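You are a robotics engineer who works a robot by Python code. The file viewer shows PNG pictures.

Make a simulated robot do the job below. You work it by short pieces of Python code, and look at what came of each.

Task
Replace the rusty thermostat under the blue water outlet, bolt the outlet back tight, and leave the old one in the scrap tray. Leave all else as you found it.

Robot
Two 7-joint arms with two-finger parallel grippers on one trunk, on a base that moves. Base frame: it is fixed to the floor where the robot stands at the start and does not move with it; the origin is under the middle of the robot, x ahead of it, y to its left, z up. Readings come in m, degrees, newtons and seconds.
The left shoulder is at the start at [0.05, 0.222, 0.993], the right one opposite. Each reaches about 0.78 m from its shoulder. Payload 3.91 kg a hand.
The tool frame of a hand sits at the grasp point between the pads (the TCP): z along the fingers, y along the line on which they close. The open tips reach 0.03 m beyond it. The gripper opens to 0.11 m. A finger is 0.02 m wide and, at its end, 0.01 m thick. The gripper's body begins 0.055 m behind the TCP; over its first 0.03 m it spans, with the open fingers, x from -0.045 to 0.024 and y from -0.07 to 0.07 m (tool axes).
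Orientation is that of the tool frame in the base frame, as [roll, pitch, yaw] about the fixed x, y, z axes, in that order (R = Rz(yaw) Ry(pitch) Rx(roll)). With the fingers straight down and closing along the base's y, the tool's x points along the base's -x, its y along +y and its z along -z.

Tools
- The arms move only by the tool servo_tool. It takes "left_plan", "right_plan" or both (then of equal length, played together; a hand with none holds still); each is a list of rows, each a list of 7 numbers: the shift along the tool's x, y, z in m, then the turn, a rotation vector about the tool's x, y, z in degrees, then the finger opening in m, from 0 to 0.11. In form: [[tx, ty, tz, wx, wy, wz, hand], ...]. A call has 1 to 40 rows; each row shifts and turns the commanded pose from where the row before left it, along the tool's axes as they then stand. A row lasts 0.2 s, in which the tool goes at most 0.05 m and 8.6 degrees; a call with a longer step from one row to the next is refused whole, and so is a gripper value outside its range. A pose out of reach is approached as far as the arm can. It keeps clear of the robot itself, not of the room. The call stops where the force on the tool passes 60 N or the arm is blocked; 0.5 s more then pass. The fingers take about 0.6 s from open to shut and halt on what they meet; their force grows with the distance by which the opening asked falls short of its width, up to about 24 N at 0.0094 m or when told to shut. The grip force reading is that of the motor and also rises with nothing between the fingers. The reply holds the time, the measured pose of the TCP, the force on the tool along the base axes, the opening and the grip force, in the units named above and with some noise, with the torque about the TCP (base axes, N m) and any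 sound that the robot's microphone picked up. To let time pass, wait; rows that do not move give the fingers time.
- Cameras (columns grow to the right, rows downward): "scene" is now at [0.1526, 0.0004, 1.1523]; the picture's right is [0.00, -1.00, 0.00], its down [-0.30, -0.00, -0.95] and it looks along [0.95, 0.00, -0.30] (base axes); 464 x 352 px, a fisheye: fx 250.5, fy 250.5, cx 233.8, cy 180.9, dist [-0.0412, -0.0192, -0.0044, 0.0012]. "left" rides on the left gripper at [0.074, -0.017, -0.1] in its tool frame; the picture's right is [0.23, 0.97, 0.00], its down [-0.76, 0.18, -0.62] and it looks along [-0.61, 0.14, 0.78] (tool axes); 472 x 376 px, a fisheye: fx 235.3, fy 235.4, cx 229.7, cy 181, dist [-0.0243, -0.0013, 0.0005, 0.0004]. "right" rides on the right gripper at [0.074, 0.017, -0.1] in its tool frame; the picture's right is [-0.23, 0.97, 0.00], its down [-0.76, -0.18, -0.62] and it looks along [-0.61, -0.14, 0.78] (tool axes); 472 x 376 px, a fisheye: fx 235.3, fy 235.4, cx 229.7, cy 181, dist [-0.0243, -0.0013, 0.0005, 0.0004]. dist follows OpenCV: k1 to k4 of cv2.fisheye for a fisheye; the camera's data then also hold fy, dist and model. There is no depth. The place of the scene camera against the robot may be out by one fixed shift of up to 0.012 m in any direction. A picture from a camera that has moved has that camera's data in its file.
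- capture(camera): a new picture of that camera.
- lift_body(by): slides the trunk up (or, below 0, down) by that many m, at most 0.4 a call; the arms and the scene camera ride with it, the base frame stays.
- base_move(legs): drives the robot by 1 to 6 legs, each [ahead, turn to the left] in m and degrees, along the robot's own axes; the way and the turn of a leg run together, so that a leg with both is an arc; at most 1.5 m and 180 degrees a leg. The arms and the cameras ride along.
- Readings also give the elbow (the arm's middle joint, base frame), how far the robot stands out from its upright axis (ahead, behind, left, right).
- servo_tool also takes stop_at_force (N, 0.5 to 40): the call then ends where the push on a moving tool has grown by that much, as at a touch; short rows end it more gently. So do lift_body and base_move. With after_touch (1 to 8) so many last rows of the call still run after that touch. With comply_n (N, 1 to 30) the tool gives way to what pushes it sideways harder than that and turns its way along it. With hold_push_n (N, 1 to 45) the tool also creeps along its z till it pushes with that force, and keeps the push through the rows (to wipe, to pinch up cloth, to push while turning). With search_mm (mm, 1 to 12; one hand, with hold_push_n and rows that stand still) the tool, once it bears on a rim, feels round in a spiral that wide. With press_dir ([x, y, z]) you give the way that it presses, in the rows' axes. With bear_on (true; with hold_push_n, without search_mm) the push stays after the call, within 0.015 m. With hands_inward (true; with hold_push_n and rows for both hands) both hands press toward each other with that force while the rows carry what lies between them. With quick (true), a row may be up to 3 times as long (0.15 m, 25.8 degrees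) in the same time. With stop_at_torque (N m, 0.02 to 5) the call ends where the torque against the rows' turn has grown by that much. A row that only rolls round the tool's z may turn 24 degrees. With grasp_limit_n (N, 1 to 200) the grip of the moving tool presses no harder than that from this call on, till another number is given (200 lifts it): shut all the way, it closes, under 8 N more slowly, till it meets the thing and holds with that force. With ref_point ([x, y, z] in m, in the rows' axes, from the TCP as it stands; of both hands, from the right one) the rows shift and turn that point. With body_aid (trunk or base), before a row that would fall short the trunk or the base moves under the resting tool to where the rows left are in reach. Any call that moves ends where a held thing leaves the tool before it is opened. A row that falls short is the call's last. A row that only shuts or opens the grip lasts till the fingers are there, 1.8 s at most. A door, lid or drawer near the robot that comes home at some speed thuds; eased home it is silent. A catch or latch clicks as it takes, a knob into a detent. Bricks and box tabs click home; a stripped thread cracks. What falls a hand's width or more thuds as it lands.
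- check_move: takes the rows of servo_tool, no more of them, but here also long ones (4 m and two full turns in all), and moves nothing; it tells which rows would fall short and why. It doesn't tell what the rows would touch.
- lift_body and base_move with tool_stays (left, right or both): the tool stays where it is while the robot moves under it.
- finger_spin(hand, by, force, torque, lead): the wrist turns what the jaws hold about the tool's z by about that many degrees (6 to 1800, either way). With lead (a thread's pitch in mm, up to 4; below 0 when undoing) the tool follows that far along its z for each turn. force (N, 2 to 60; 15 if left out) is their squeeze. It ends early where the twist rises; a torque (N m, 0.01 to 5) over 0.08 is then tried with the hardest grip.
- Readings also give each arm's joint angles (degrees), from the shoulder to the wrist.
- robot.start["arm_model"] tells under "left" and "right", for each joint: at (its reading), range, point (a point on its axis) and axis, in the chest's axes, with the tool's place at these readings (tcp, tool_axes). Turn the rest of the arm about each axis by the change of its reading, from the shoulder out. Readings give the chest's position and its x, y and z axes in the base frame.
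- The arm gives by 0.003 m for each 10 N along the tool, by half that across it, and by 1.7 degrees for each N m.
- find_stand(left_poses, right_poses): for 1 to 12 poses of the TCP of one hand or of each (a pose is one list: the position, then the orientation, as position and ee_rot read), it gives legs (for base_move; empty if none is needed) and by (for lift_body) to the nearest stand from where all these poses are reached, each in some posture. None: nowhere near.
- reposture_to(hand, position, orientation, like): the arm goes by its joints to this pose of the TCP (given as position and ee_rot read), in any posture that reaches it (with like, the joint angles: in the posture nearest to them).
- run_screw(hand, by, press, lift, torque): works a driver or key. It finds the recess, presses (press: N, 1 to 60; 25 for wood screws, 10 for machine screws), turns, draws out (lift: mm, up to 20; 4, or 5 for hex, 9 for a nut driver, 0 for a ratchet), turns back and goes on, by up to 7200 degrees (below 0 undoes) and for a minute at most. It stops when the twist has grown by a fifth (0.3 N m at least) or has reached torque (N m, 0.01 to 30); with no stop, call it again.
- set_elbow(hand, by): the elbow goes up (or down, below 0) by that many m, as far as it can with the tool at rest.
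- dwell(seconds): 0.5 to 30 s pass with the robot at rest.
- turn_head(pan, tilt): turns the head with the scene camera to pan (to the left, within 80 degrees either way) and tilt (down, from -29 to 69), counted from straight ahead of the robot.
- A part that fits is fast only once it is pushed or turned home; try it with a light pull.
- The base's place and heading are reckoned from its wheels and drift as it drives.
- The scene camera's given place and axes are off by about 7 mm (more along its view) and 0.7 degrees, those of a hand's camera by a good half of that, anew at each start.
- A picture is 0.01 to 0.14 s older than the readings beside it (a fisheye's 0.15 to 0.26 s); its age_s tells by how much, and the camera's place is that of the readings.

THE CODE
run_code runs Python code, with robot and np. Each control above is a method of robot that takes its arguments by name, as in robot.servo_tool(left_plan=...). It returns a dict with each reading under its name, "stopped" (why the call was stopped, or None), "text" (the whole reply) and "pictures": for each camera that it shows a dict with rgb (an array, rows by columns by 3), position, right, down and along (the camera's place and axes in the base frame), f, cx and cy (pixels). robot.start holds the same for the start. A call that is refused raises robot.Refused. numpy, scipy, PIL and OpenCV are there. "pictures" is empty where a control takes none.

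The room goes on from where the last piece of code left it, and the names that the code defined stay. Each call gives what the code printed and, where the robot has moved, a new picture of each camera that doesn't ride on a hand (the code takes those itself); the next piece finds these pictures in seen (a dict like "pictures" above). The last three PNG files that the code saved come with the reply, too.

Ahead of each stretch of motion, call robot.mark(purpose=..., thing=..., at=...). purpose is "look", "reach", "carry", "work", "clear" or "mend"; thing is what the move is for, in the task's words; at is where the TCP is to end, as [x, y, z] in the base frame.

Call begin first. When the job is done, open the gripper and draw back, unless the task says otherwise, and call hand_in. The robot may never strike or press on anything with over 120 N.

Request:
begin()

```text
The code runs in /workdir/runs/start0.
clock: 0.0
left_position: [0.3596, 0.1856, 1.18]
left_ee_rot: [179.9, 0.0, -180.0]
left_contact_force: [0.7, 0.4, 0.8]
left_wrist_torque: [-0.02, -0.02, 0.04]
left_opening: 0.1099
left_gripper_force: 0.1
left_joint angles: [155.5, 30.1, -115.0, 75.7, 141.0, -115.2, 44.7]
left_elbow: [0.1672, 0.3545, 1.2311]
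right_position: [0.3968, -0.0667, 1.1791]
right_ee_rot: [179.8, 0.0, -180.0]
right_contact_force: [-0.2, 0.7, 0.3]
right_wrist_torque: [0.0, -0.01, -0.03]
right_opening: 0.1102
right_gripper_force: 0.1
right_joint angles: [144.8, 9.8, -105.8, 56.5, -40.9, 115.2, -129.6]
right_elbow: [0.2235, -0.2552, 1.2322]
trunk travel left (down, up): [-0.235, 0.247]
robot x, y, heading: [-0.003, -0.0027, 0.1]
stands out: [0.446, 0.293, 0.429, 0.325]
chest position: [0.0004, 0.0001, 0.9933]
chest axes: [[1.0, 0.0, 0.0], [0.0, 1.0, 0.0], [0.0, 0.0, 1.0]]
head pan, tilt: [0.2, 17.6]
at 0 s; pictures: scene
```

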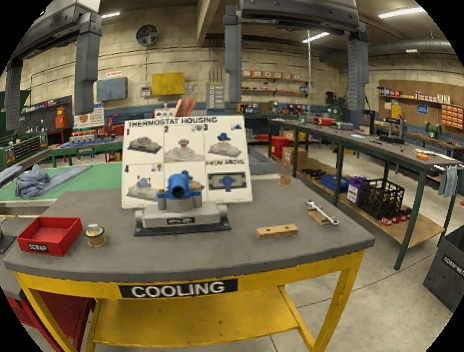

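```python
from PIL import Image
import cv2, json
print(robot.start.keys())
for k,v in robot.start.items():
    if k not in('pictures',): print(k, v)
p=robot.capture(camera='scene')
print(p['text'])
P=p['pictures']['scene']
print({k:v for k,v in P.items() if k!='rgb'})
def save(rgb,name,box=None,s=3):
    im=Image.fromarray(rgb)
    if box: im=im.crop(box)
    im=im.resize((im.width*s,im.height*s),Image.LANCZOS); im.save(name)
save(P['rgb'],'a.png',s=3)
save(P['rgb'],'b.png',(110,105,270,245),s=7)
```

```text
dict_keys(['stopped', 'text', 'clock', 'left_position', 'left_ee_rot', 'left_contact_force', 'left_wrist_torque', 'left_opening', 'left_gripper_force', 'left_joint angles', 'left_elbow', 'right_position', 'right_ee_rot', 'right_contact_force', 'right_wrist_torque', 'right_opening', 'right_gripper_force', 'right_joint angles', 'right_elbow', 'trunk travel left (down, up)', 'robot x, y, heading', 'stands out', 'chest position', 'chest axes', 'head pan, tilt', 'pictures', 'arm_model'])
stopped None
text clock: 0.0
left_position: [0.3596, 0.1856, 1.18]
left_ee_rot: [179.9, 0.0, -180.0]
left_contact_force: [0.7, 0.4, 0.8]
left_wrist_torque: [-0.02, -0.02, 0.04]
left_opening: 0.1099
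left_gripper_force: 0.1
left_joint angles: [155.5, 30.1, -115.0, 75.7, 141.0, -115.2, 44.7]
left_elbow: [0.1672, 0.3545, 1.2311]
right_position: [0.3968, -0.0667, 1.1791]
right_ee_rot: [179.8, 0.0, -180.0]
right_contact_force: [-0.2, 0.7, 0.3]
right_wrist_torque: [0.0, -0.01, -0.03]
right_opening: 0.1102
right_gripper_force: 0.1
right_joint angles: [144.8, 9.8, -105.8, 56.5, -40.9, 115.2, -129.6]
right_elbow: [0.2235, -0.2552, 1.2322]
trunk travel left (down, up): [-0.235, 0.247]
robot x, y, heading: [-0.003, -0.0027, 0.1]
stands out: [0.446, 0.293, 0.429, 0.325]
chest position: [0.0004, 0.0001, 0.9933]
chest axes: [[1.0, 0.0, 0.0], [0.0, 1.0, 0.0], [0.0, 0.0, 1.0]]
head pan, tilt: [0.2, 17.6]
clock 0.0
left_position [0.3596, 0.1856, 1.18]
left_ee_rot [179.9, 0.0, -180.0]
left_contact_force [0.7, 0.4, 0.8]
left_wrist_torque [-0.02, -0.02, 0.04]
left_opening 0.1099
left_gripper_force 0.1
left_joint angles [155.5, 30.1, -115.0, 75.7, 141.0, -115.2, 44.7]
left_elbow [0.1672, 0.3545, 1.2311]
right_position [0.3968, -0.0667, 1.1791]
right_ee_rot [179.8, 0.0, -180.0]
right_contact_force [-0.2, 0.7, 0.3]
right_wrist_torque [0.0, -0.01, -0.03]
right_opening 0.1102
right_gripper_force 0.1
right_joint angles [144.8, 9.8, -105.8, 56.5, -40.9, 115.2, -129.6]
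right_elbow [0.2235, -0.2552, 1.2322]
trunk travel left (down, up) [-0.235, 0.247]
robot x, y, heading [-0.003, -0.0027, 0.1]
stands out [0.446, 0.293, 0.429, 0.325]
chest position [0.0004, 0.0001, 0.9933]
chest axes [[1.0, 0.0, 0.0], [0.0, 1.0, 0.0], [0.0, 0.0, 1.0]]
head pan, tilt [0.2, 17.6]
arm_model {'left': {'at': [155.5, 30.11, -115.03, 75.68, 141.04, -115.17, 44.65], 'range': [[-66.0, 170.0], [-23.0, 147.0], [-147.0, 147.0], [2.0, 144.0], [-164.0, 164.0], [-115.0, 115.0], [-172.0, 172.0]], 'point': [[0.05, 0.1578, 0.0], [0.05, 0.2222, 0.0], [0.082, 0.267, 0.0703], [0.1682, 0.3558, 0.239], [0.2317, 0.3109, 0.2923], [0.3579, 0.1864, 0.3756], [0.3579, 0.1864, 0.3206]], 'axis': [[0.0, -1.0, 0.0], [-0.91, 0.0, 0.4146], [-0.3587, -0.5016, -0.7872], [0.7365, 0.366, -0.5688], [-0.6444, 0.6354, -0.4254], [-0.7021, -0.7121, -0.0002], [-0.0003, 0.0, 1.0]], 'slides': [False, False, False, False, False, False, False], 'tcp': [0.358, 0.1864, 0.1856], 'tool_axes': [[-1.0, -0.0011, -0.0003], [-0.0011, 1.0, 0.0], [0.0003, 0.0, -1.0]]}, 'right': {'at': [144.83, 9.85, -105.77, 56.48, -40.89, 115.16, -129.64], 'range': [[-66.0, 170.0], [-23.0, 147.0], [-147.0, 147.0], [2.0, 144.0], [-164.0, 164.0], [-115.0, 115.0], [-172.0, 172.0]], 'point': [[0.05, -0.1578, 0.0], [0.05, -0.2222, 0.0], [0.1007, -0.2375, 0.0719], [0.2252, -0.2542, 0.2393], [0.2844, -0.2033, 0.2922], [0.3975, -0.067, 0.3757], [0.3976, -0.0669, 0.3207]], 'axis': [[0.0, -1.0, 0.0], [0.8175, 0.0, -0.576], [0.5675, -0.171, 0.8054], [-0.7599, 0.2678, 0.5923], [0.5776, 0.6961, 0.4264], [-0.7696, 0.6385, 0.0003], [0.0006, 0.0012, -1.0]], 'slides': [False, False, False, False, False, False, False], 'tcp': [0.3977, -0.0668, 0.1857], 'tool_axes': [[-1.0, 0.0007, -0.0006], [0.0007, 1.0, 0.0012], [0.0006, 0.0012, -1.0]]}}
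taken
{'position': array([1.5260e-01, 4.0000e-04, 1.1523e+00]), 'right': array([ 0.0035, -1.    ,  0.    ]), 'down': array([-0.303, -0.001, -0.953]), 'along': array([ 0.953 ,  0.0033, -0.303 ]), 'f': 250.5, 'cx': 233.8, 'cy': 180.9, 'fy': 250.5, 'dist': array([-0.0412, -0.0192, -0.0044,  0.0012]), 'model': 'fisheye', 'age_s': 0.206}
at 0 s; pictures: a.png, b.png
```

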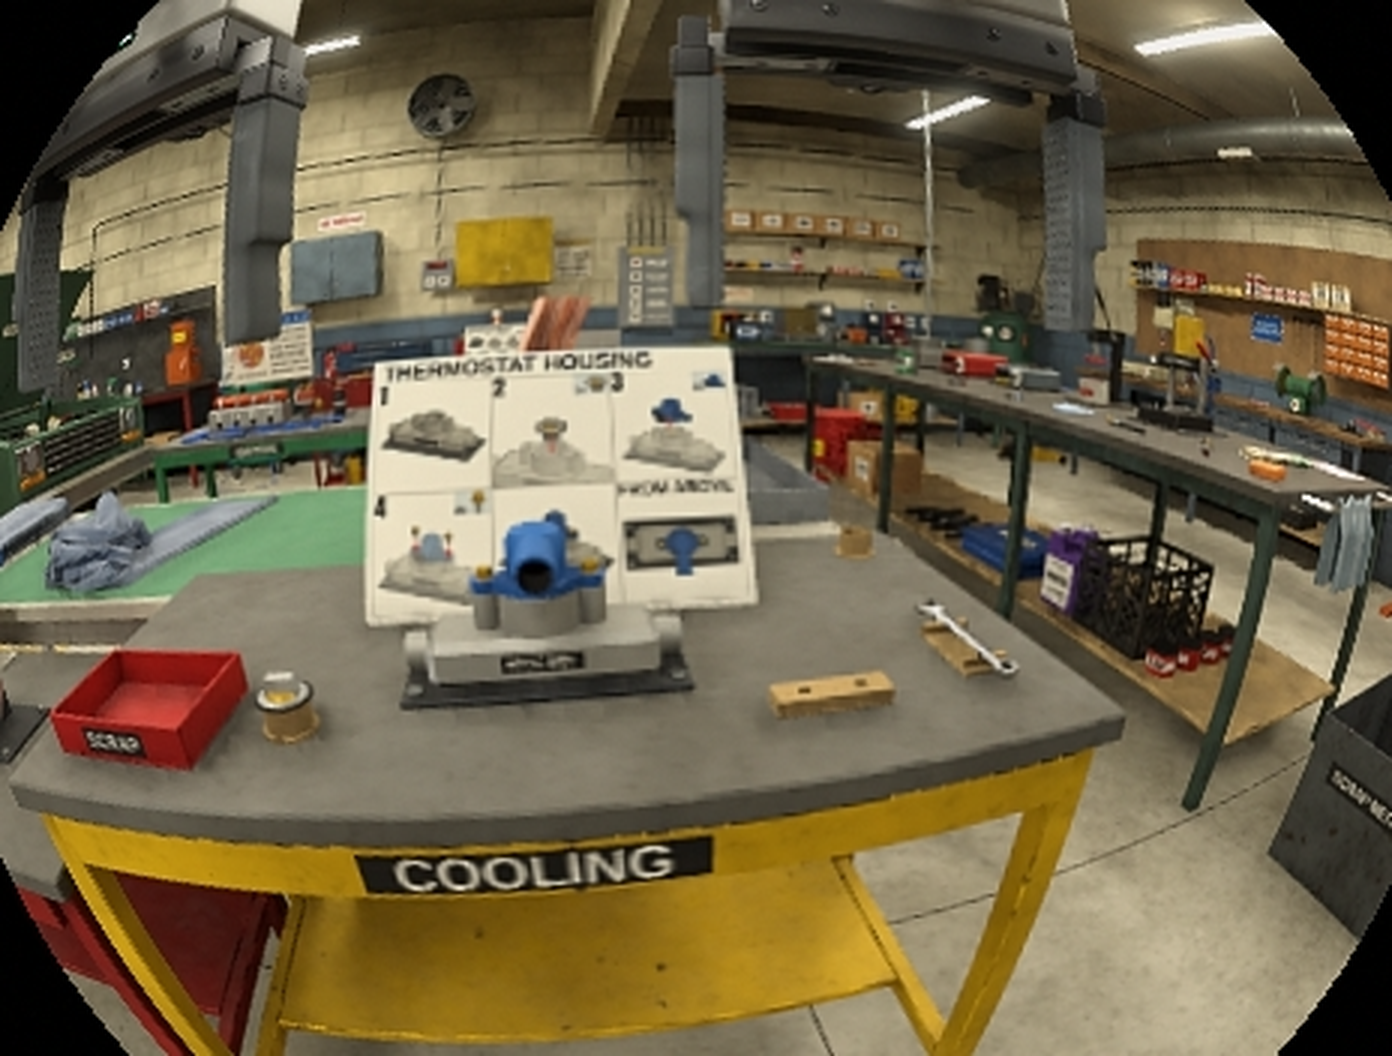

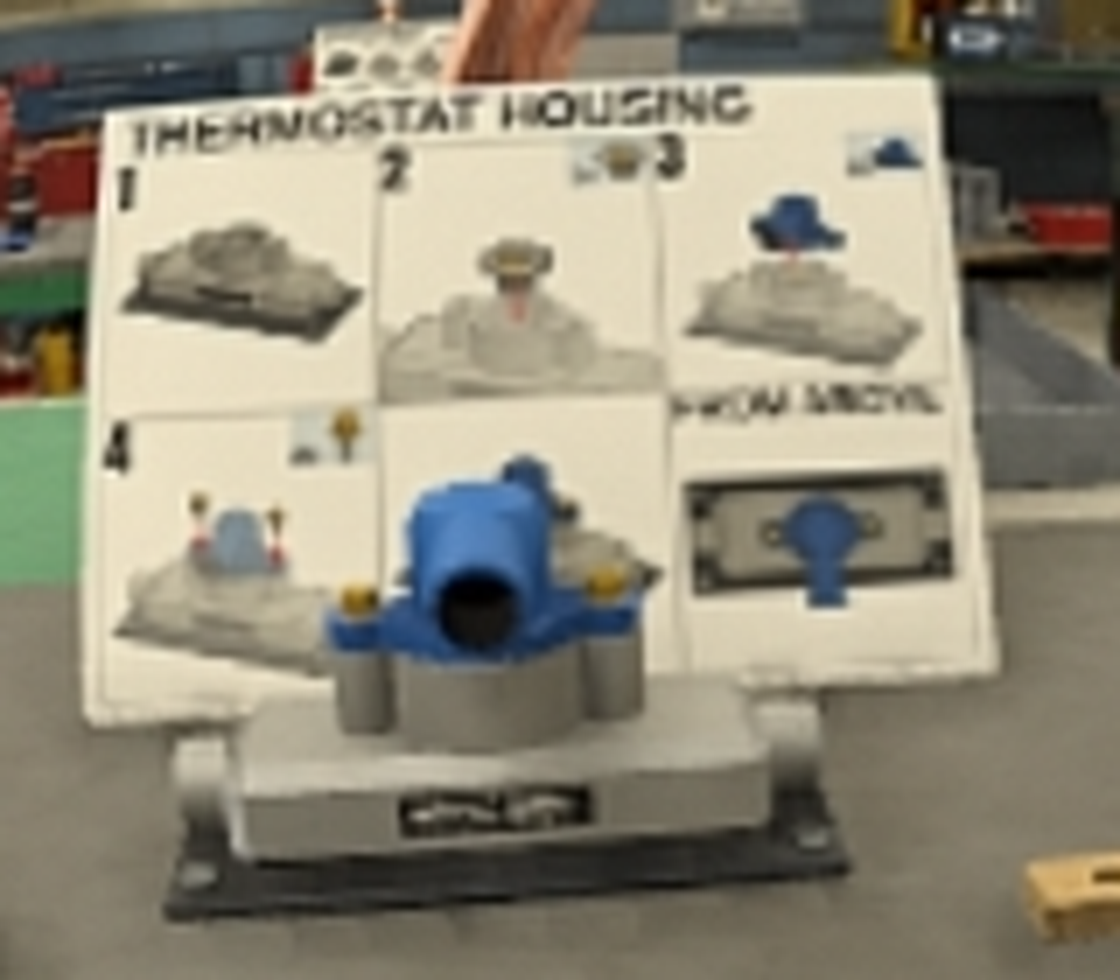

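```python
def cap(c):
    return robot.capture(camera=c)['pictures'][c]
def capavg(c,n=6):
    ps=[cap(c) for _ in range(n)]
    P=dict(ps[-1]); P['rgb']=np.mean([p['rgb'].astype(float) for p in ps],0).round().astype(np.uint8)
    for k in('position','right','down','along'): P[k]=np.mean([p[k] for p in ps],0)
    return P
L0=capavg('left');R0=capavg('right');S0=capavg('scene',10)
for P in(L0,R0): print({k:v for k,v in P.items() if k!='rgb'})
save(L0['rgb'],'a.png',s=2);save(R0['rgb'],'b.png',s=2);save(S0['rgb'],'c.png',(240,165,360,255),s=9)
```

```text
{'position': array([0.2837, 0.1691, 1.2789]), 'right': array([-0.2271,  0.9739,  0.0015]), 'down': array([0.7614, 0.1767, 0.6236]), 'along': array([ 0.6071,  0.1428, -0.7817]), 'f': 235.3, 'cx': 229.7, 'cy': 181.0, 'fy': 235.4, 'dist': array([-0.0243, -0.0013,  0.0005,  0.0004]), 'model': 'fisheye', 'age_s': 0.21}
{'position': array([ 0.3231, -0.0511,  1.2795]), 'right': array([2.279e-01, 9.737e-01, 5.000e-04]), 'down': array([ 0.7616, -0.1785,  0.623 ]), 'along': array([ 0.6066, -0.1416, -0.7823]), 'f': 235.3, 'cx': 229.7, 'cy': 181.0, 'fy': 235.4, 'dist': array([-0.0243, -0.0013,  0.0005,  0.0004]), 'model': 'fisheye', 'age_s': 0.188}
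at 0 s; pictures: a.png, b.png, c.png
```

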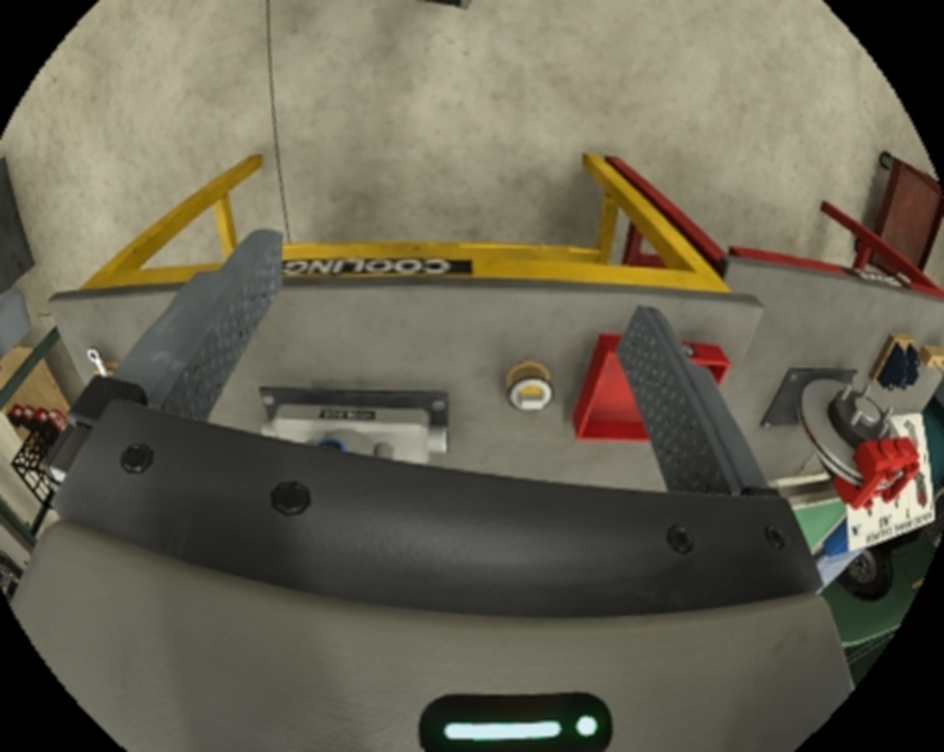

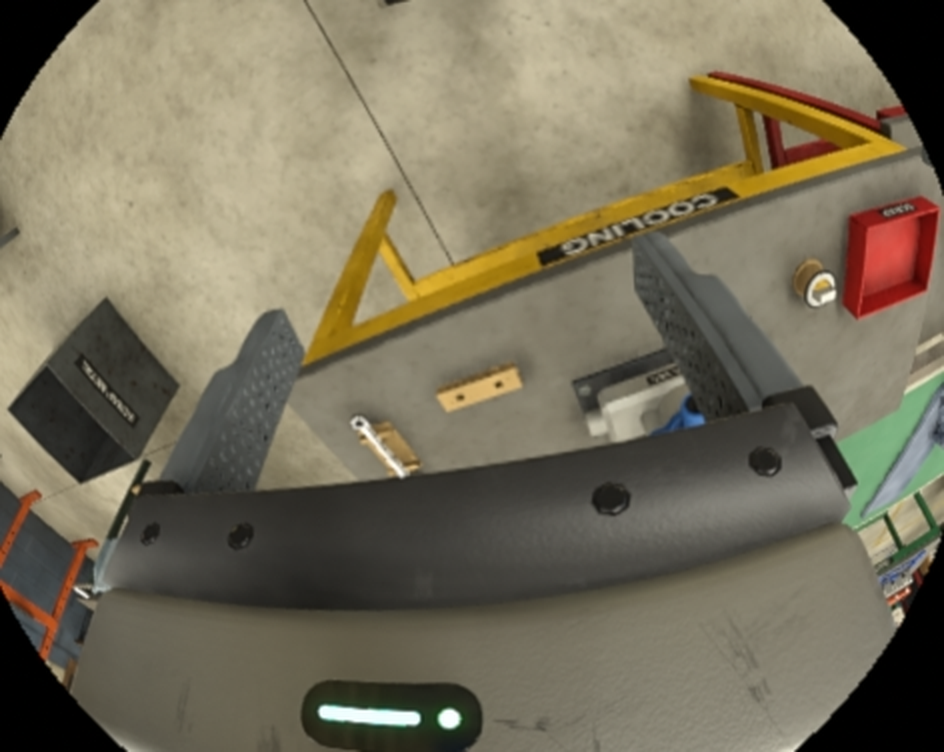

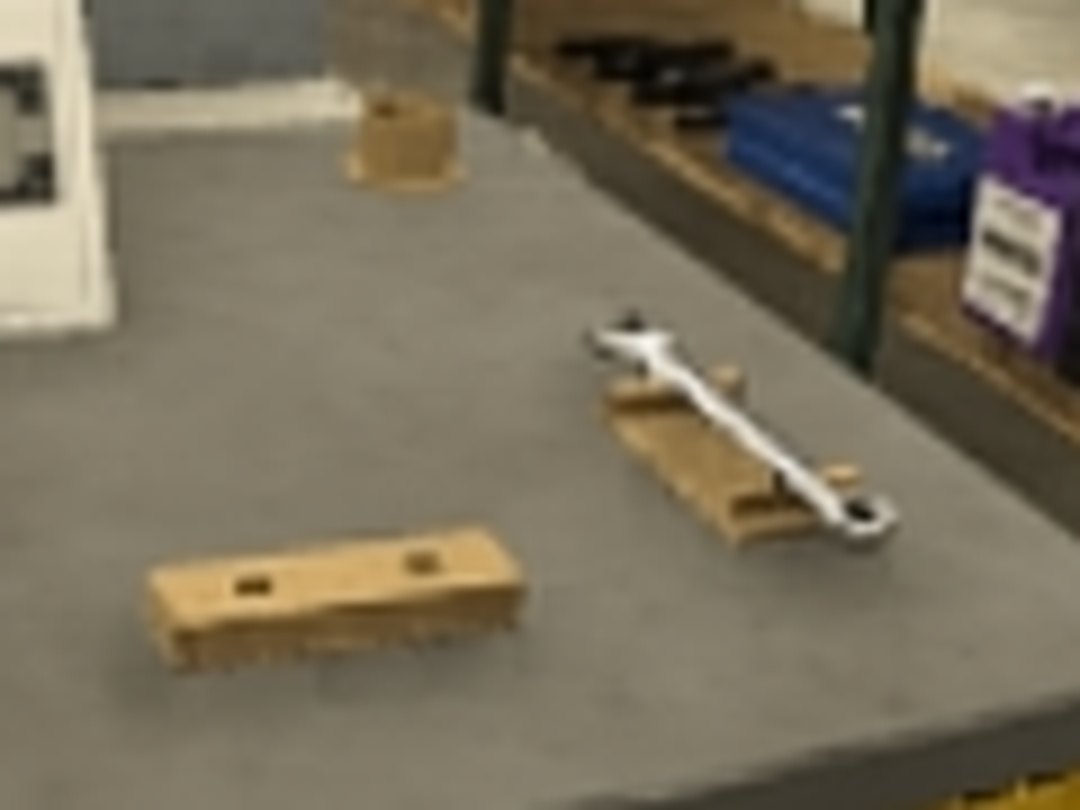

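```python
from scipy.spatial.transform import Rotation as Rot
def ray(P,u,v):
    x=(u-P['cx'])/P['f']; y=(v-P['cy'])/P.get('fy',P['f'])
    td=np.hypot(x,y); k=P['dist']; t=td
    for _ in range(20):
        t=td/(1+k[0]*t**2+k[1]*t**4+k[2]*t**6+k[3]*t**8)
    s=np.sin(t)/max(td,1e-9)
    d=np.array(P['right'])*x*s+np.array(P['down'])*y*s+np.array(P['along'])*np.cos(t)
    return np.array(P['position']),d/np.linalg.norm(d)
def proj(P,X):
    X=np.asarray(X,float); d=X-np.array(P['position'])
    x=d@np.array(P['right']);y=d@np.array(P['down']);z=d@np.array(P['along'])
    r=np.hypot(x,y);t=np.arctan2(r,z);k=P['dist']
    td=t*(1+k[0]*t**2+k[1]*t**4+k[2]*t**6+k[3]*t**8)
    r=np.maximum(r,1e-12)
    return np.stack([P['cx']+P['f']*td*x/r,P['cy']+P.get('fy',P['f'])*td*y/r],-1)
def tri(*obs):
    A=np.zeros((3,3));b=np.zeros(3);rs=[]
    for P,u,v in obs:
        o,d=ray(P,u,v);M=np.eye(3)-np.outer(d,d);A+=M;b+=M@o;rs.append((o,M))
    X=np.linalg.solve(A,b)
    return X.round(4),[round(float(np.linalg.norm(M@(X-o))),4) for o,M in rs]
def onz(P,u,v,z):
    o,d=ray(P,u,v);return (o+d*(z-o[2])/d[2]).round(4)
def px(u,v,s,box=(0,0)): return ((u+.5)/s-.5+box[0],(v+.5)/s-.5+box[1])
print('holeL',tri((S0,*px(254,585,9,(240,165))),(R0,*px(499,384,2))))
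print('holeR',tri((S0,*px(421,563,9,(240,165))),(R0,*px(460,397,2))))
print('ring',tri((S0,*px(860,513,9,(240,165))),(R0,*px(358,423,2)),(L0,*px(93,356,2))))
print('thermo',tri((S0,*px(284,692,3)),(R0,*px(819,289,2)),(L0,*px(531,394,2))))
print('bench corner R',tri((S0,*px(1124,712,3)),(L0,*px(50,298,2))))
print('bench corner L',tri((S0,*px(12,787,3)),(L0,*px(762,305,2)),(R0,*px(922,152,2))))
print('plate corner L',tri((S0,*px(402,706,3)),(L0,*px(448,392,2))))
print('plate corner R',tri((S0,*px(693,685,3)),(L0,*px(260,388,2)),(R0,*px(573,381,2))))
def rectify(P,center,u,v,size,res):
    W=int(size[0]/res);H=int(size[1]/res)
    a=(np.arange(W)-W/2+.5)*res;b=(np.arange(H)-H/2+.5)*res
    X=np.array(center)+a[None,:,None]*np.array(u,float)+b[:,None,None]*np.array(v,float)
    m=proj(P,X).astype(np.float32)
    return cv2.remap(P['rgb'],m[...,0],m[...,1],cv2.INTER_CUBIC)
save(S0['rgb'],'a.png',(110,105,270,245),s=8)
save(S0['rgb'],'b.png',(10,200,130,270),s=9)
```

```text
holeL (array([ 0.7008, -0.0866,  0.8496]), [0.0038, 0.0038])
holeR (array([ 0.7101, -0.1367,  0.8505]), [0.0045, 0.0045])
ring (array([ 0.7173, -0.2759,  0.8593]), [0.0049, 0.0035, 0.0017])
thermo (array([0.6245, 0.3384, 0.8737]), [0.0082, 0.005, 0.0033])
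bench corner R (array([ 0.6405, -0.3631,  0.8435]), [0.001, 0.001])
bench corner L (array([0.4586, 0.6302, 0.8087]), [0.0168, 0.0027, 0.0195])
plate corner L (array([0.6567, 0.2461, 0.8544]), [0.0049, 0.0049])
plate corner R (array([0.7181, 0.0042, 0.8477]), [0.0063, 0.0027, 0.0038])
at 0 s; pictures: a.png, b.png
```

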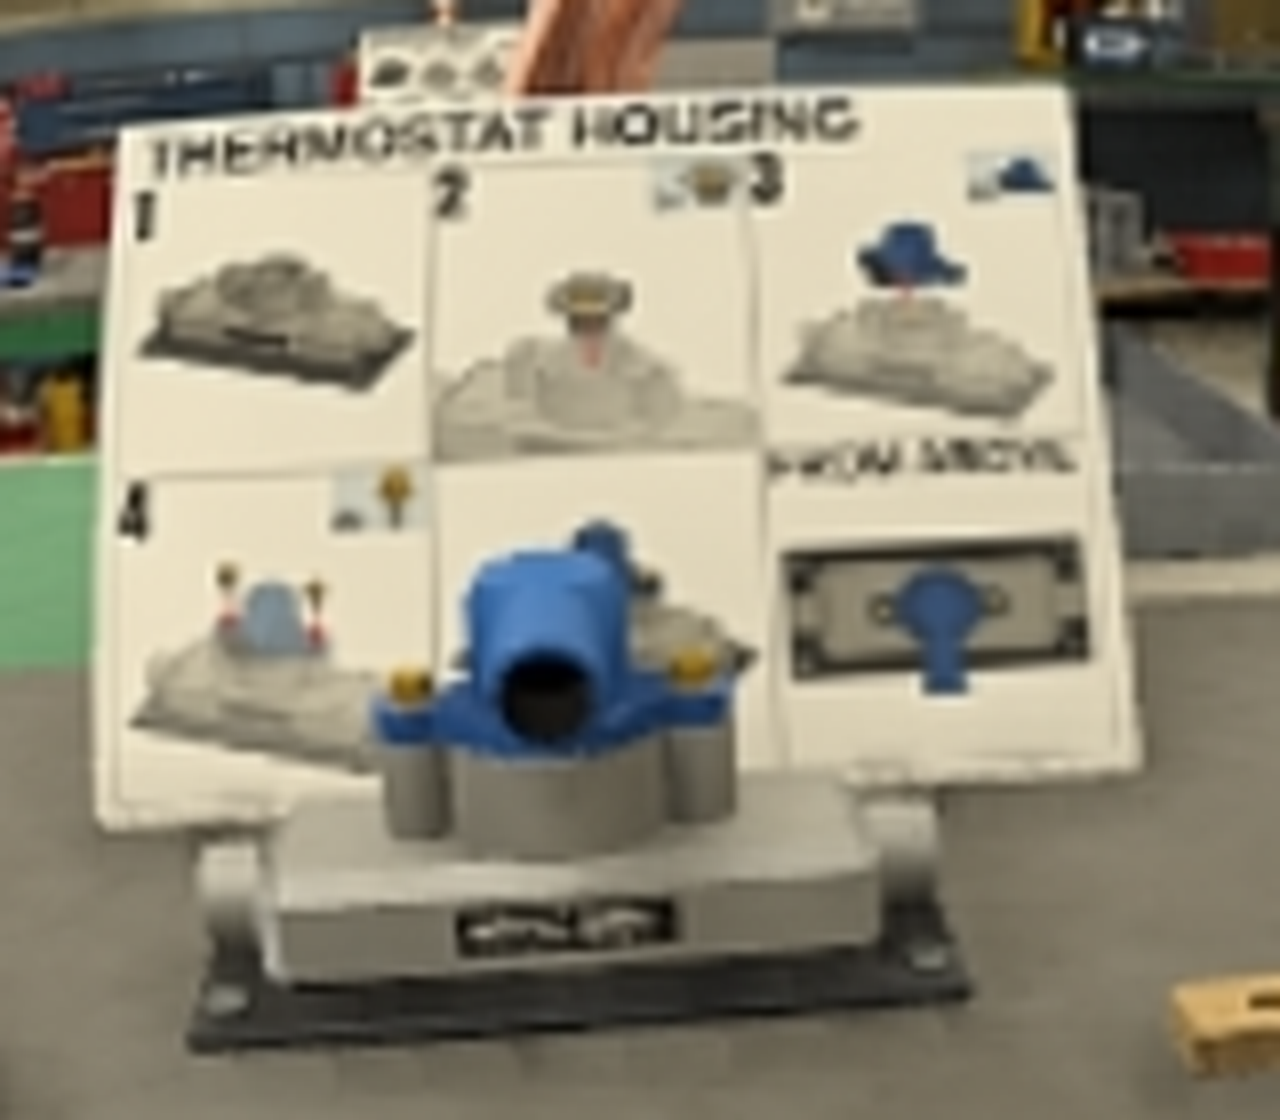

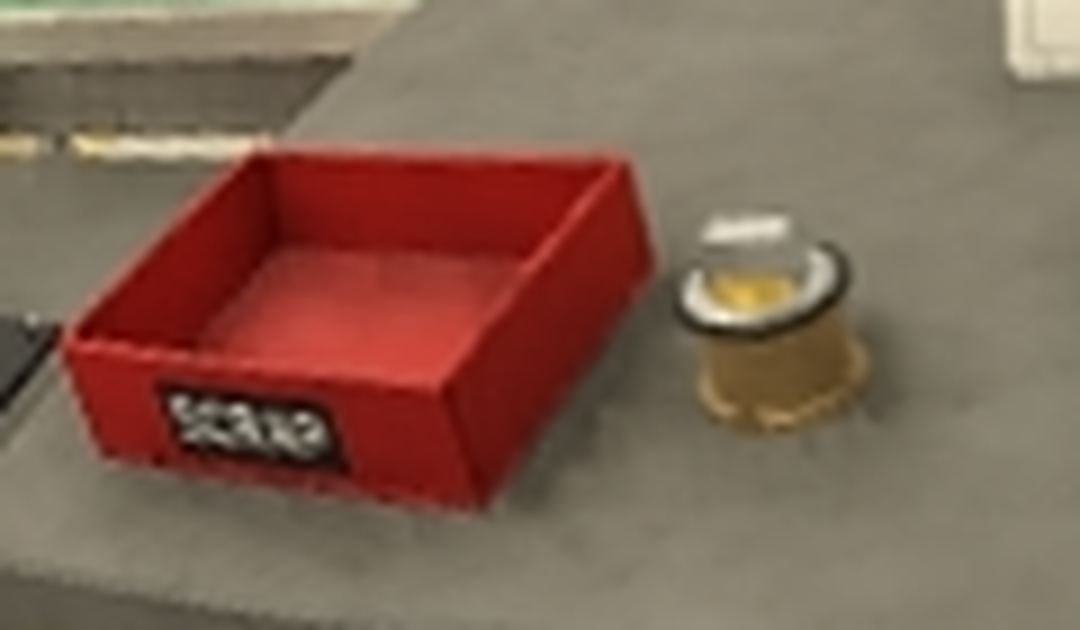

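```python
def topview(P,c,z,size=(1.2,0.8),res=0.001,grid=0.1,yaw=0):
    cy_,sy_=np.cos(np.radians(yaw)),np.sin(np.radians(yaw))
    im=rectify(P,[c[0],c[1],z],[sy_,-cy_,0],[-cy_,-sy_,0],size,res).copy()
    H,W=im.shape[:2]
    if grid and yaw==0:
        for y in np.arange(np.ceil((c[1]-size[0]/2)/grid),(c[1]+size[0]/2)/grid)*grid:
            u=int(W/2-(y-c[1])/res); cv2.line(im,(u,0),(u,H),(0,255,255),1); cv2.putText(im,'%.3f'%y,(u+2,12),0,0.4,(255,255,0),1)
        for x in np.arange(np.ceil((c[0]-size[1]/2)/grid),(c[0]+size[1]/2)/grid)*grid:
            v=int(H/2-(x-c[0])/res); cv2.line(im,(0,v),(W,v),(0,255,255),1); cv2.putText(im,'%.3f'%x,(2,v-2),0,0.4,(255,255,0),1)
    return im
Image.fromarray(topview(S0,(0.85,0.1),0.835,(1.3,1.0))).save('a.png')
Image.fromarray(topview(L0,(0.7,0.1),0.835,(1.3,0.6))).save('b.png')
Image.fromarray(topview(R0,(0.7,0.1),0.835,(1.3,0.6))).save('c.png')
```

```text
at 0 s; pictures: a.png, b.png, c.png
```

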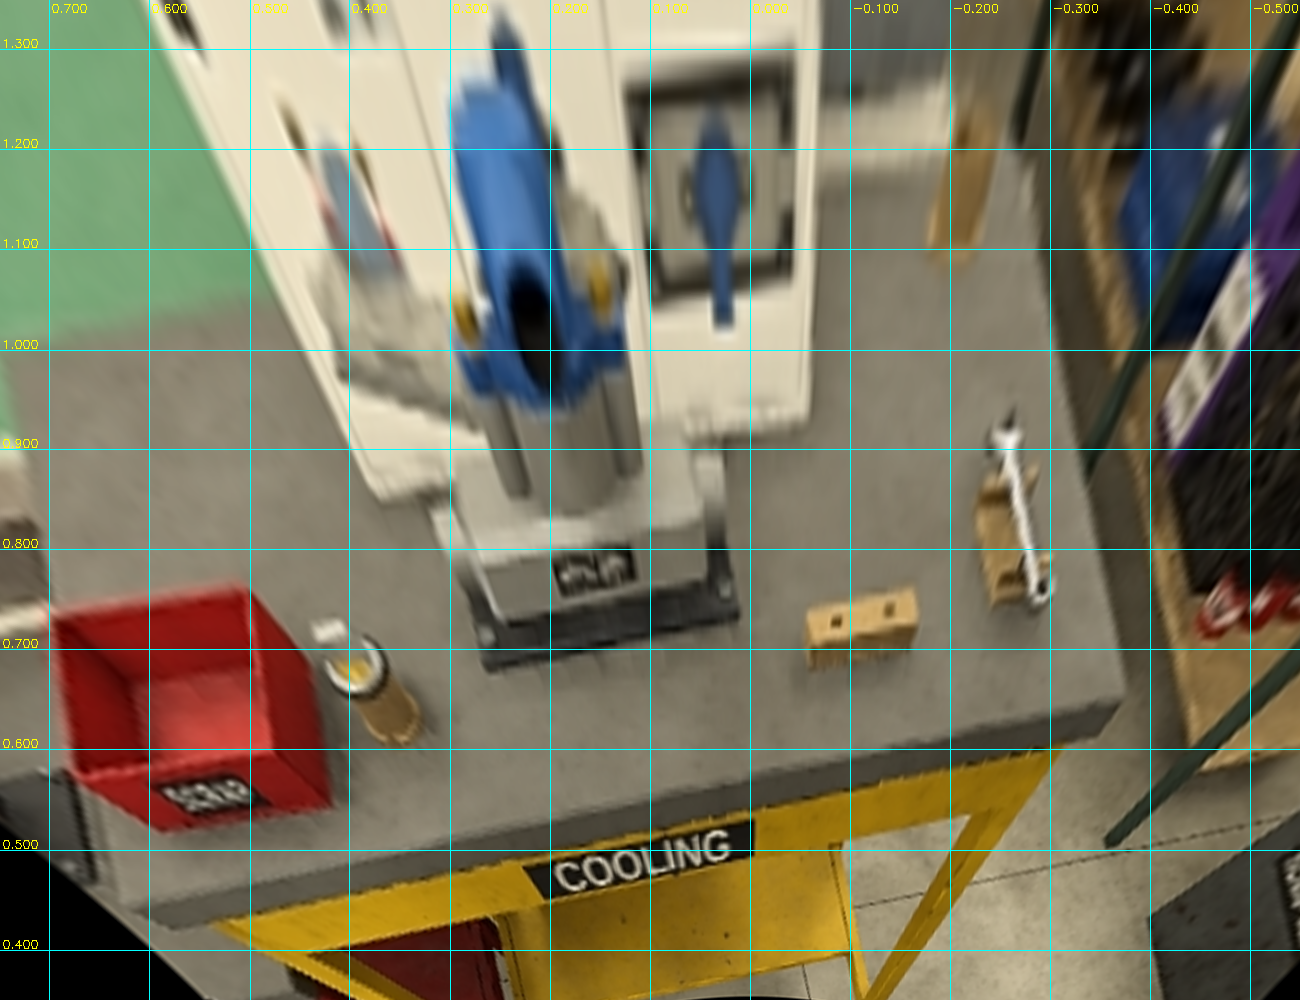

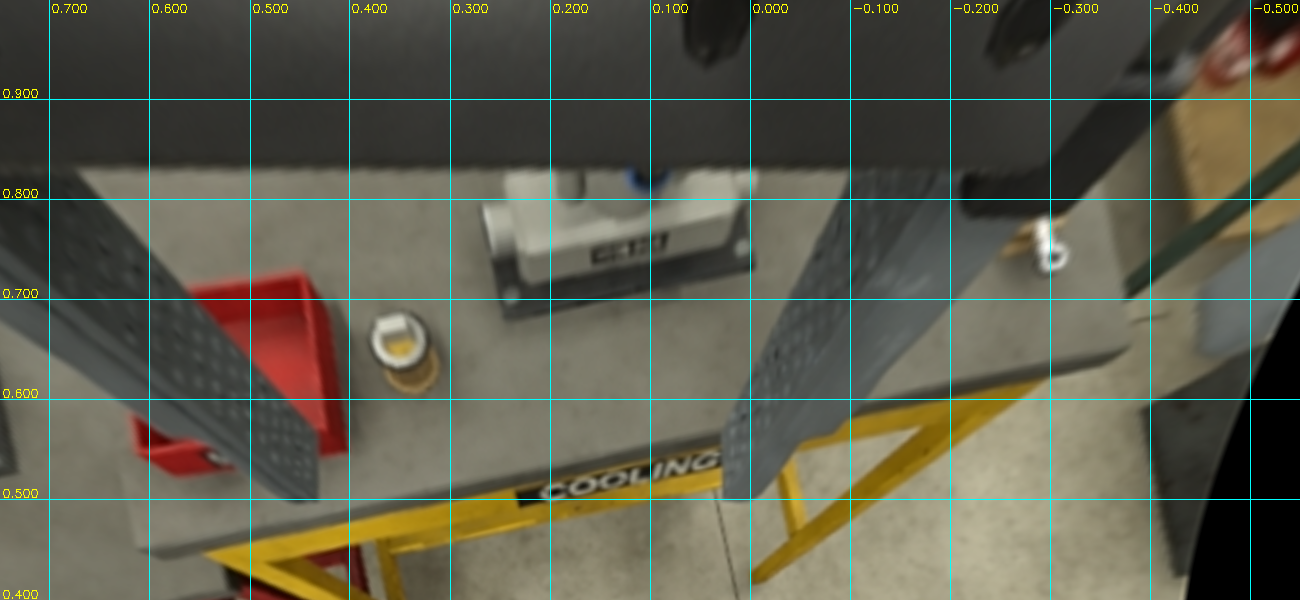

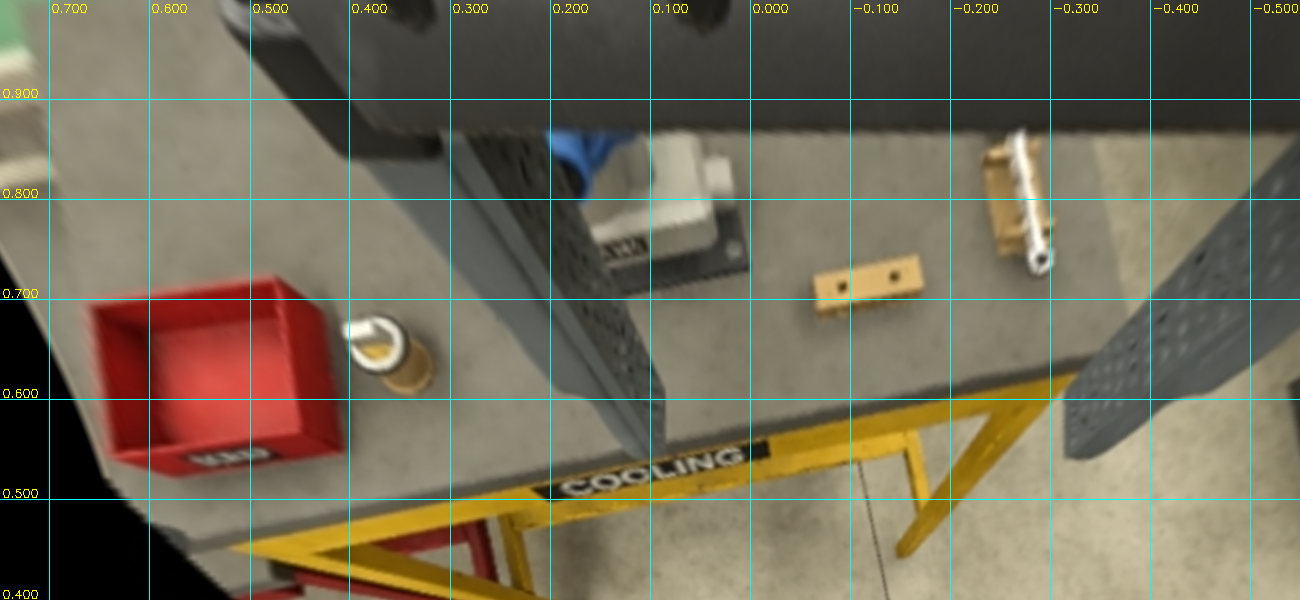

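```python
print(ray(L0,225,3),ray(R0,199,1))
for z in(0,0.1,0.2,0.3): print(z,onz(L0,233,4,z),onz(L0,212,1,z),onz(R0,195,2,z))
h=np.radians(11.3); 
def B(a,l,z): return [a*np.cos(h)-l*np.sin(h),a*np.sin(h)+l*np.cos(h),z]
rp=[B(0.73,-0.41,0.87)+[180,0,191.3],B(0.77,0.04,0.94)+[180,0,150],B(0.77,0.0,1.05)+[180,0,191],B(0.67,-0.25,0.88)+[180,0,150],B(0.70,0.09,0.94)+[180,0,-30]]
lp=[B(0.77,0.0,0.93)+[180,0,191],B(0.68,0.21,0.89)+[180,0,191],B(0.69,0.38,0.88)+[180,0,191]]
print(robot.find_stand(left_poses=lp,right_poses=rp))
print([m for m in dir(robot) if not m.startswith('_')])
```

```text
(array([0.2837, 0.1691, 1.2789]), array([-0.08756742, -0.03777493, -0.99544211])) (array([ 0.3231, -0.0511,  1.2795]), array([-0.13143799, -0.09123866, -0.98711679]))
0 [0.1677 0.161  0.    ] [0.1731 0.0541 0.    ] [ 0.1521 -0.1903  0.    ]
0.1 [0.1768 0.1616 0.1   ] [0.1818 0.0631 0.1   ] [ 0.1655 -0.1794  0.1   ]
0.2 [0.1859 0.1622 0.2   ] [0.1904 0.0721 0.2   ] [ 0.1789 -0.1685  0.2   ]
0.3 [0.1949 0.1629 0.3   ] [0.1991 0.0811 0.3   ] [ 0.1922 -0.1576  0.3   ]
{'stopped': None, 'text': 'legs: [[0.0, 11.3], [0.3824, 0.0], [0.0, -11.3]]\nby: 0.2', 'legs': [[0.0, 11.3], [0.3824, 0.0], [0.0, -11.3]], 'by': 0.2, 'pictures': {}}
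['Refused', 'start']
at 0 s; pictures: scene
```

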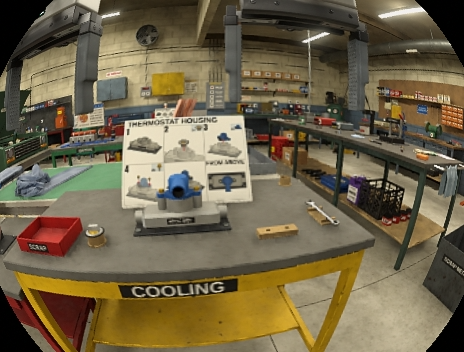

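```python
robot.mark(purpose='reach',thing='spanner for the outlet bolts',at=[0.79,-0.26,0.87])
r=robot.base_move(legs=[[0.30,11.3]]); print(r['text'])
S1=capavg('scene',10); L1=capavg('left'); R1=capavg('right')
save(S1['rgb'],'a.png',(110,90,350,330),s=5);save(L1['rgb'],'b.png',s=2);save(R1['rgb'],'c.png',s=2)
```

```text
clock: 2.3
left_position: [0.6096, 0.286, 1.1784]
left_ee_rot: [-179.9, 0.0, -168.1]
left_contact_force: [-0.2, -0.1, -0.2]
left_wrist_torque: [0.02, -0.03, 0.01]
left_opening: 0.1099
left_gripper_force: 0.0
left_joint angles: [155.5, 30.2, -115.0, 75.8, 141.0, -115.2, 44.7]
left_elbow: [0.3873, 0.4142, 1.2311]
right_position: [0.7006, 0.0452, 1.1784]
right_ee_rot: [179.8, 0.1, -168.2]
right_contact_force: [0.2, 0.3, 0.5]
right_wrist_torque: [0.02, 0.01, 0.0]
right_opening: 0.1102
right_gripper_force: 0.1
right_joint angles: [144.8, 9.8, -105.8, 56.5, -40.9, 115.2, -129.6]
right_elbow: [0.5694, -0.1705, 1.2314]
trunk travel left (down, up): [-0.235, 0.247]
robot x, y, heading: [0.2999, 0.0317, 11.5]
stands out: [0.446, 0.293, 0.429, 0.325]
chest position: [0.2981, 0.029, 0.9932]
chest axes: [[0.9787, 0.2053, -0.0002], [-0.2053, 0.9787, 0.0], [0.0002, 0.0001, 1.0]]
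head pan, tilt: [0.2, 17.6]
at 2 s; pictures: scene, a.png, b.png, c.png
```

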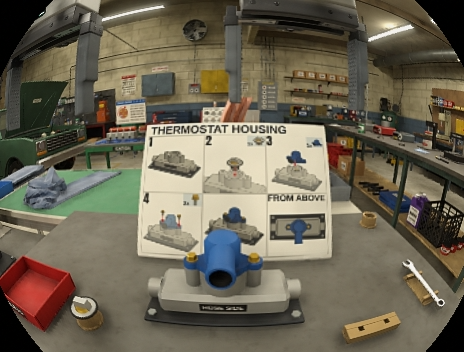

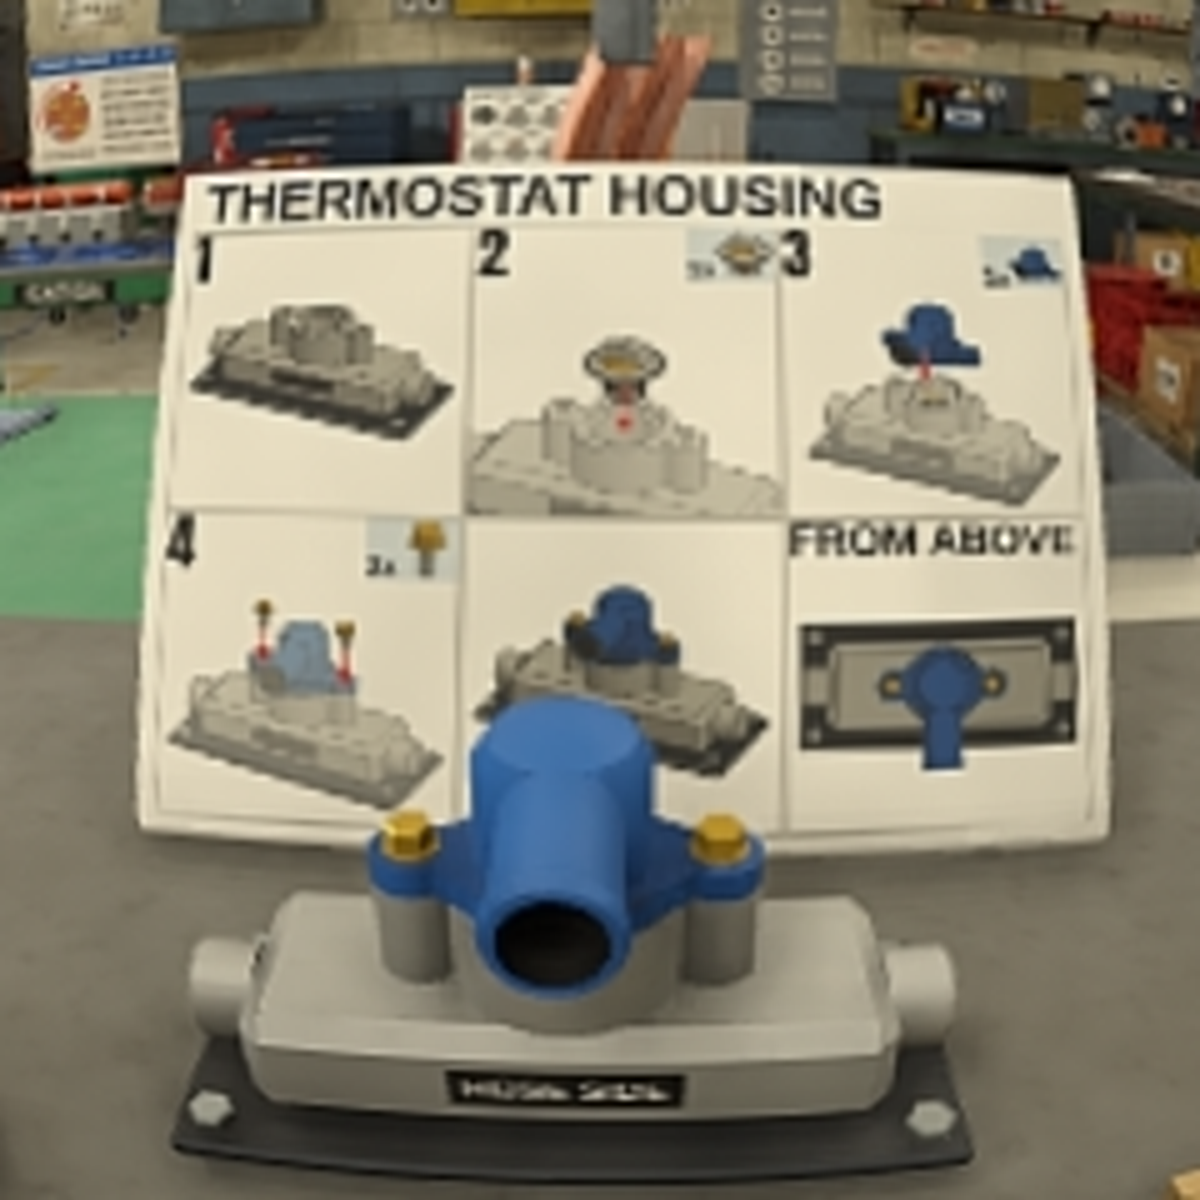

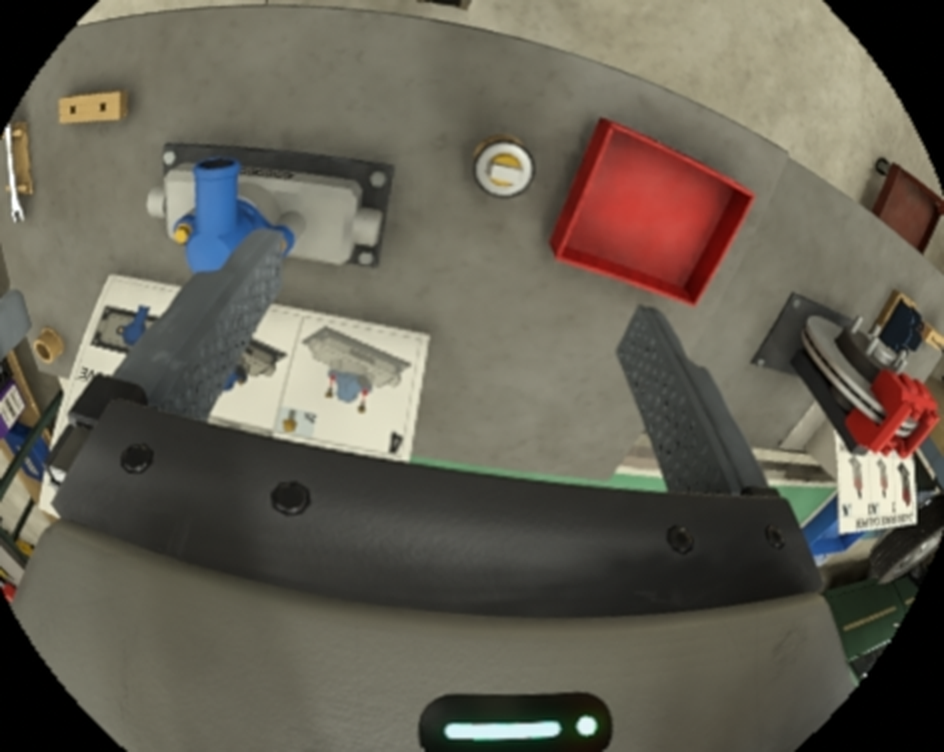

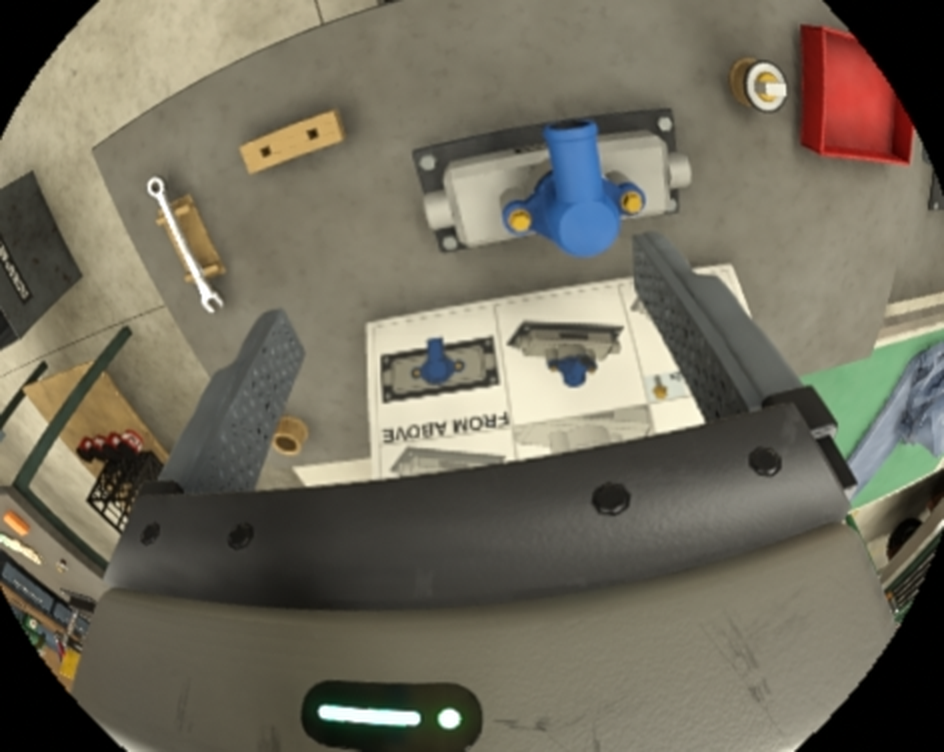

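```python
bx=(110,90)
print('boltR',tri((S1,*px(720,826,5,bx)),(R1,*px(520,220,2)),(L1,*px(181,235,2))))
print('boltL',tri((S1,*px(407,823,5,bx)),(R1,*px(632,203,2))))
print('dome',tri((S1,*px(563,733,5,bx)),(R1,*px(586,227,2))))
print('plateboltR',tri((S1,*px(933,1114,5,bx)),(R1,*px(427,162,2)),(L1,*px(169,157,2))))
print('plateboltL',tri((S1,*px(209,1104,5,bx)),(R1,*px(665,124,2)),(L1,*px(377,179,2))))
print('ring',tri((S1,441,302),(R1,*px(155,186,2))))
print('holeR',tri((S1,386,320),(R1,*px(265,151,2)),(L1,*px(73,109,2))))
print('holeL',tri((S1,363,328),(R1,*px(312,133,2)),(L1,*px(102,106,2))))
save(S1['rgb'],'a.png',(330,245,460,350),s=8)
save(R1['rgb'],'b.png',(55,45,185,165),s=8)
save(R1['rgb'],'c.png',(235,50,335,135),s=10)
```

```text
boltR (array([0.7555, 0.0912, 0.9419]), [0.0055, 0.0025, 0.0034])
boltL (array([0.7404, 0.185 , 0.9346]), [0.0046, 0.0046])
dome (array([0.7499, 0.138 , 0.9685]), [0.0041, 0.0041])
plateboltR (array([0.7305, 0.0147, 0.8492]), [0.0048, 0.0017, 0.0033])
plateboltL (array([0.6807, 0.2385, 0.8526]), [0.0075, 0.0033, 0.0046])
ring (array([ 0.7177, -0.2843,  0.849 ]), [0.0008, 0.0008])
holeR (array([ 0.7047, -0.1425,  0.8481]), [0.0031, 0.0003, 0.0028])
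holeL (array([ 0.6933, -0.0941,  0.8478]), [0.0028, 0.0015, 0.0034])
at 2 s; pictures: a.png, b.png, c.png
```

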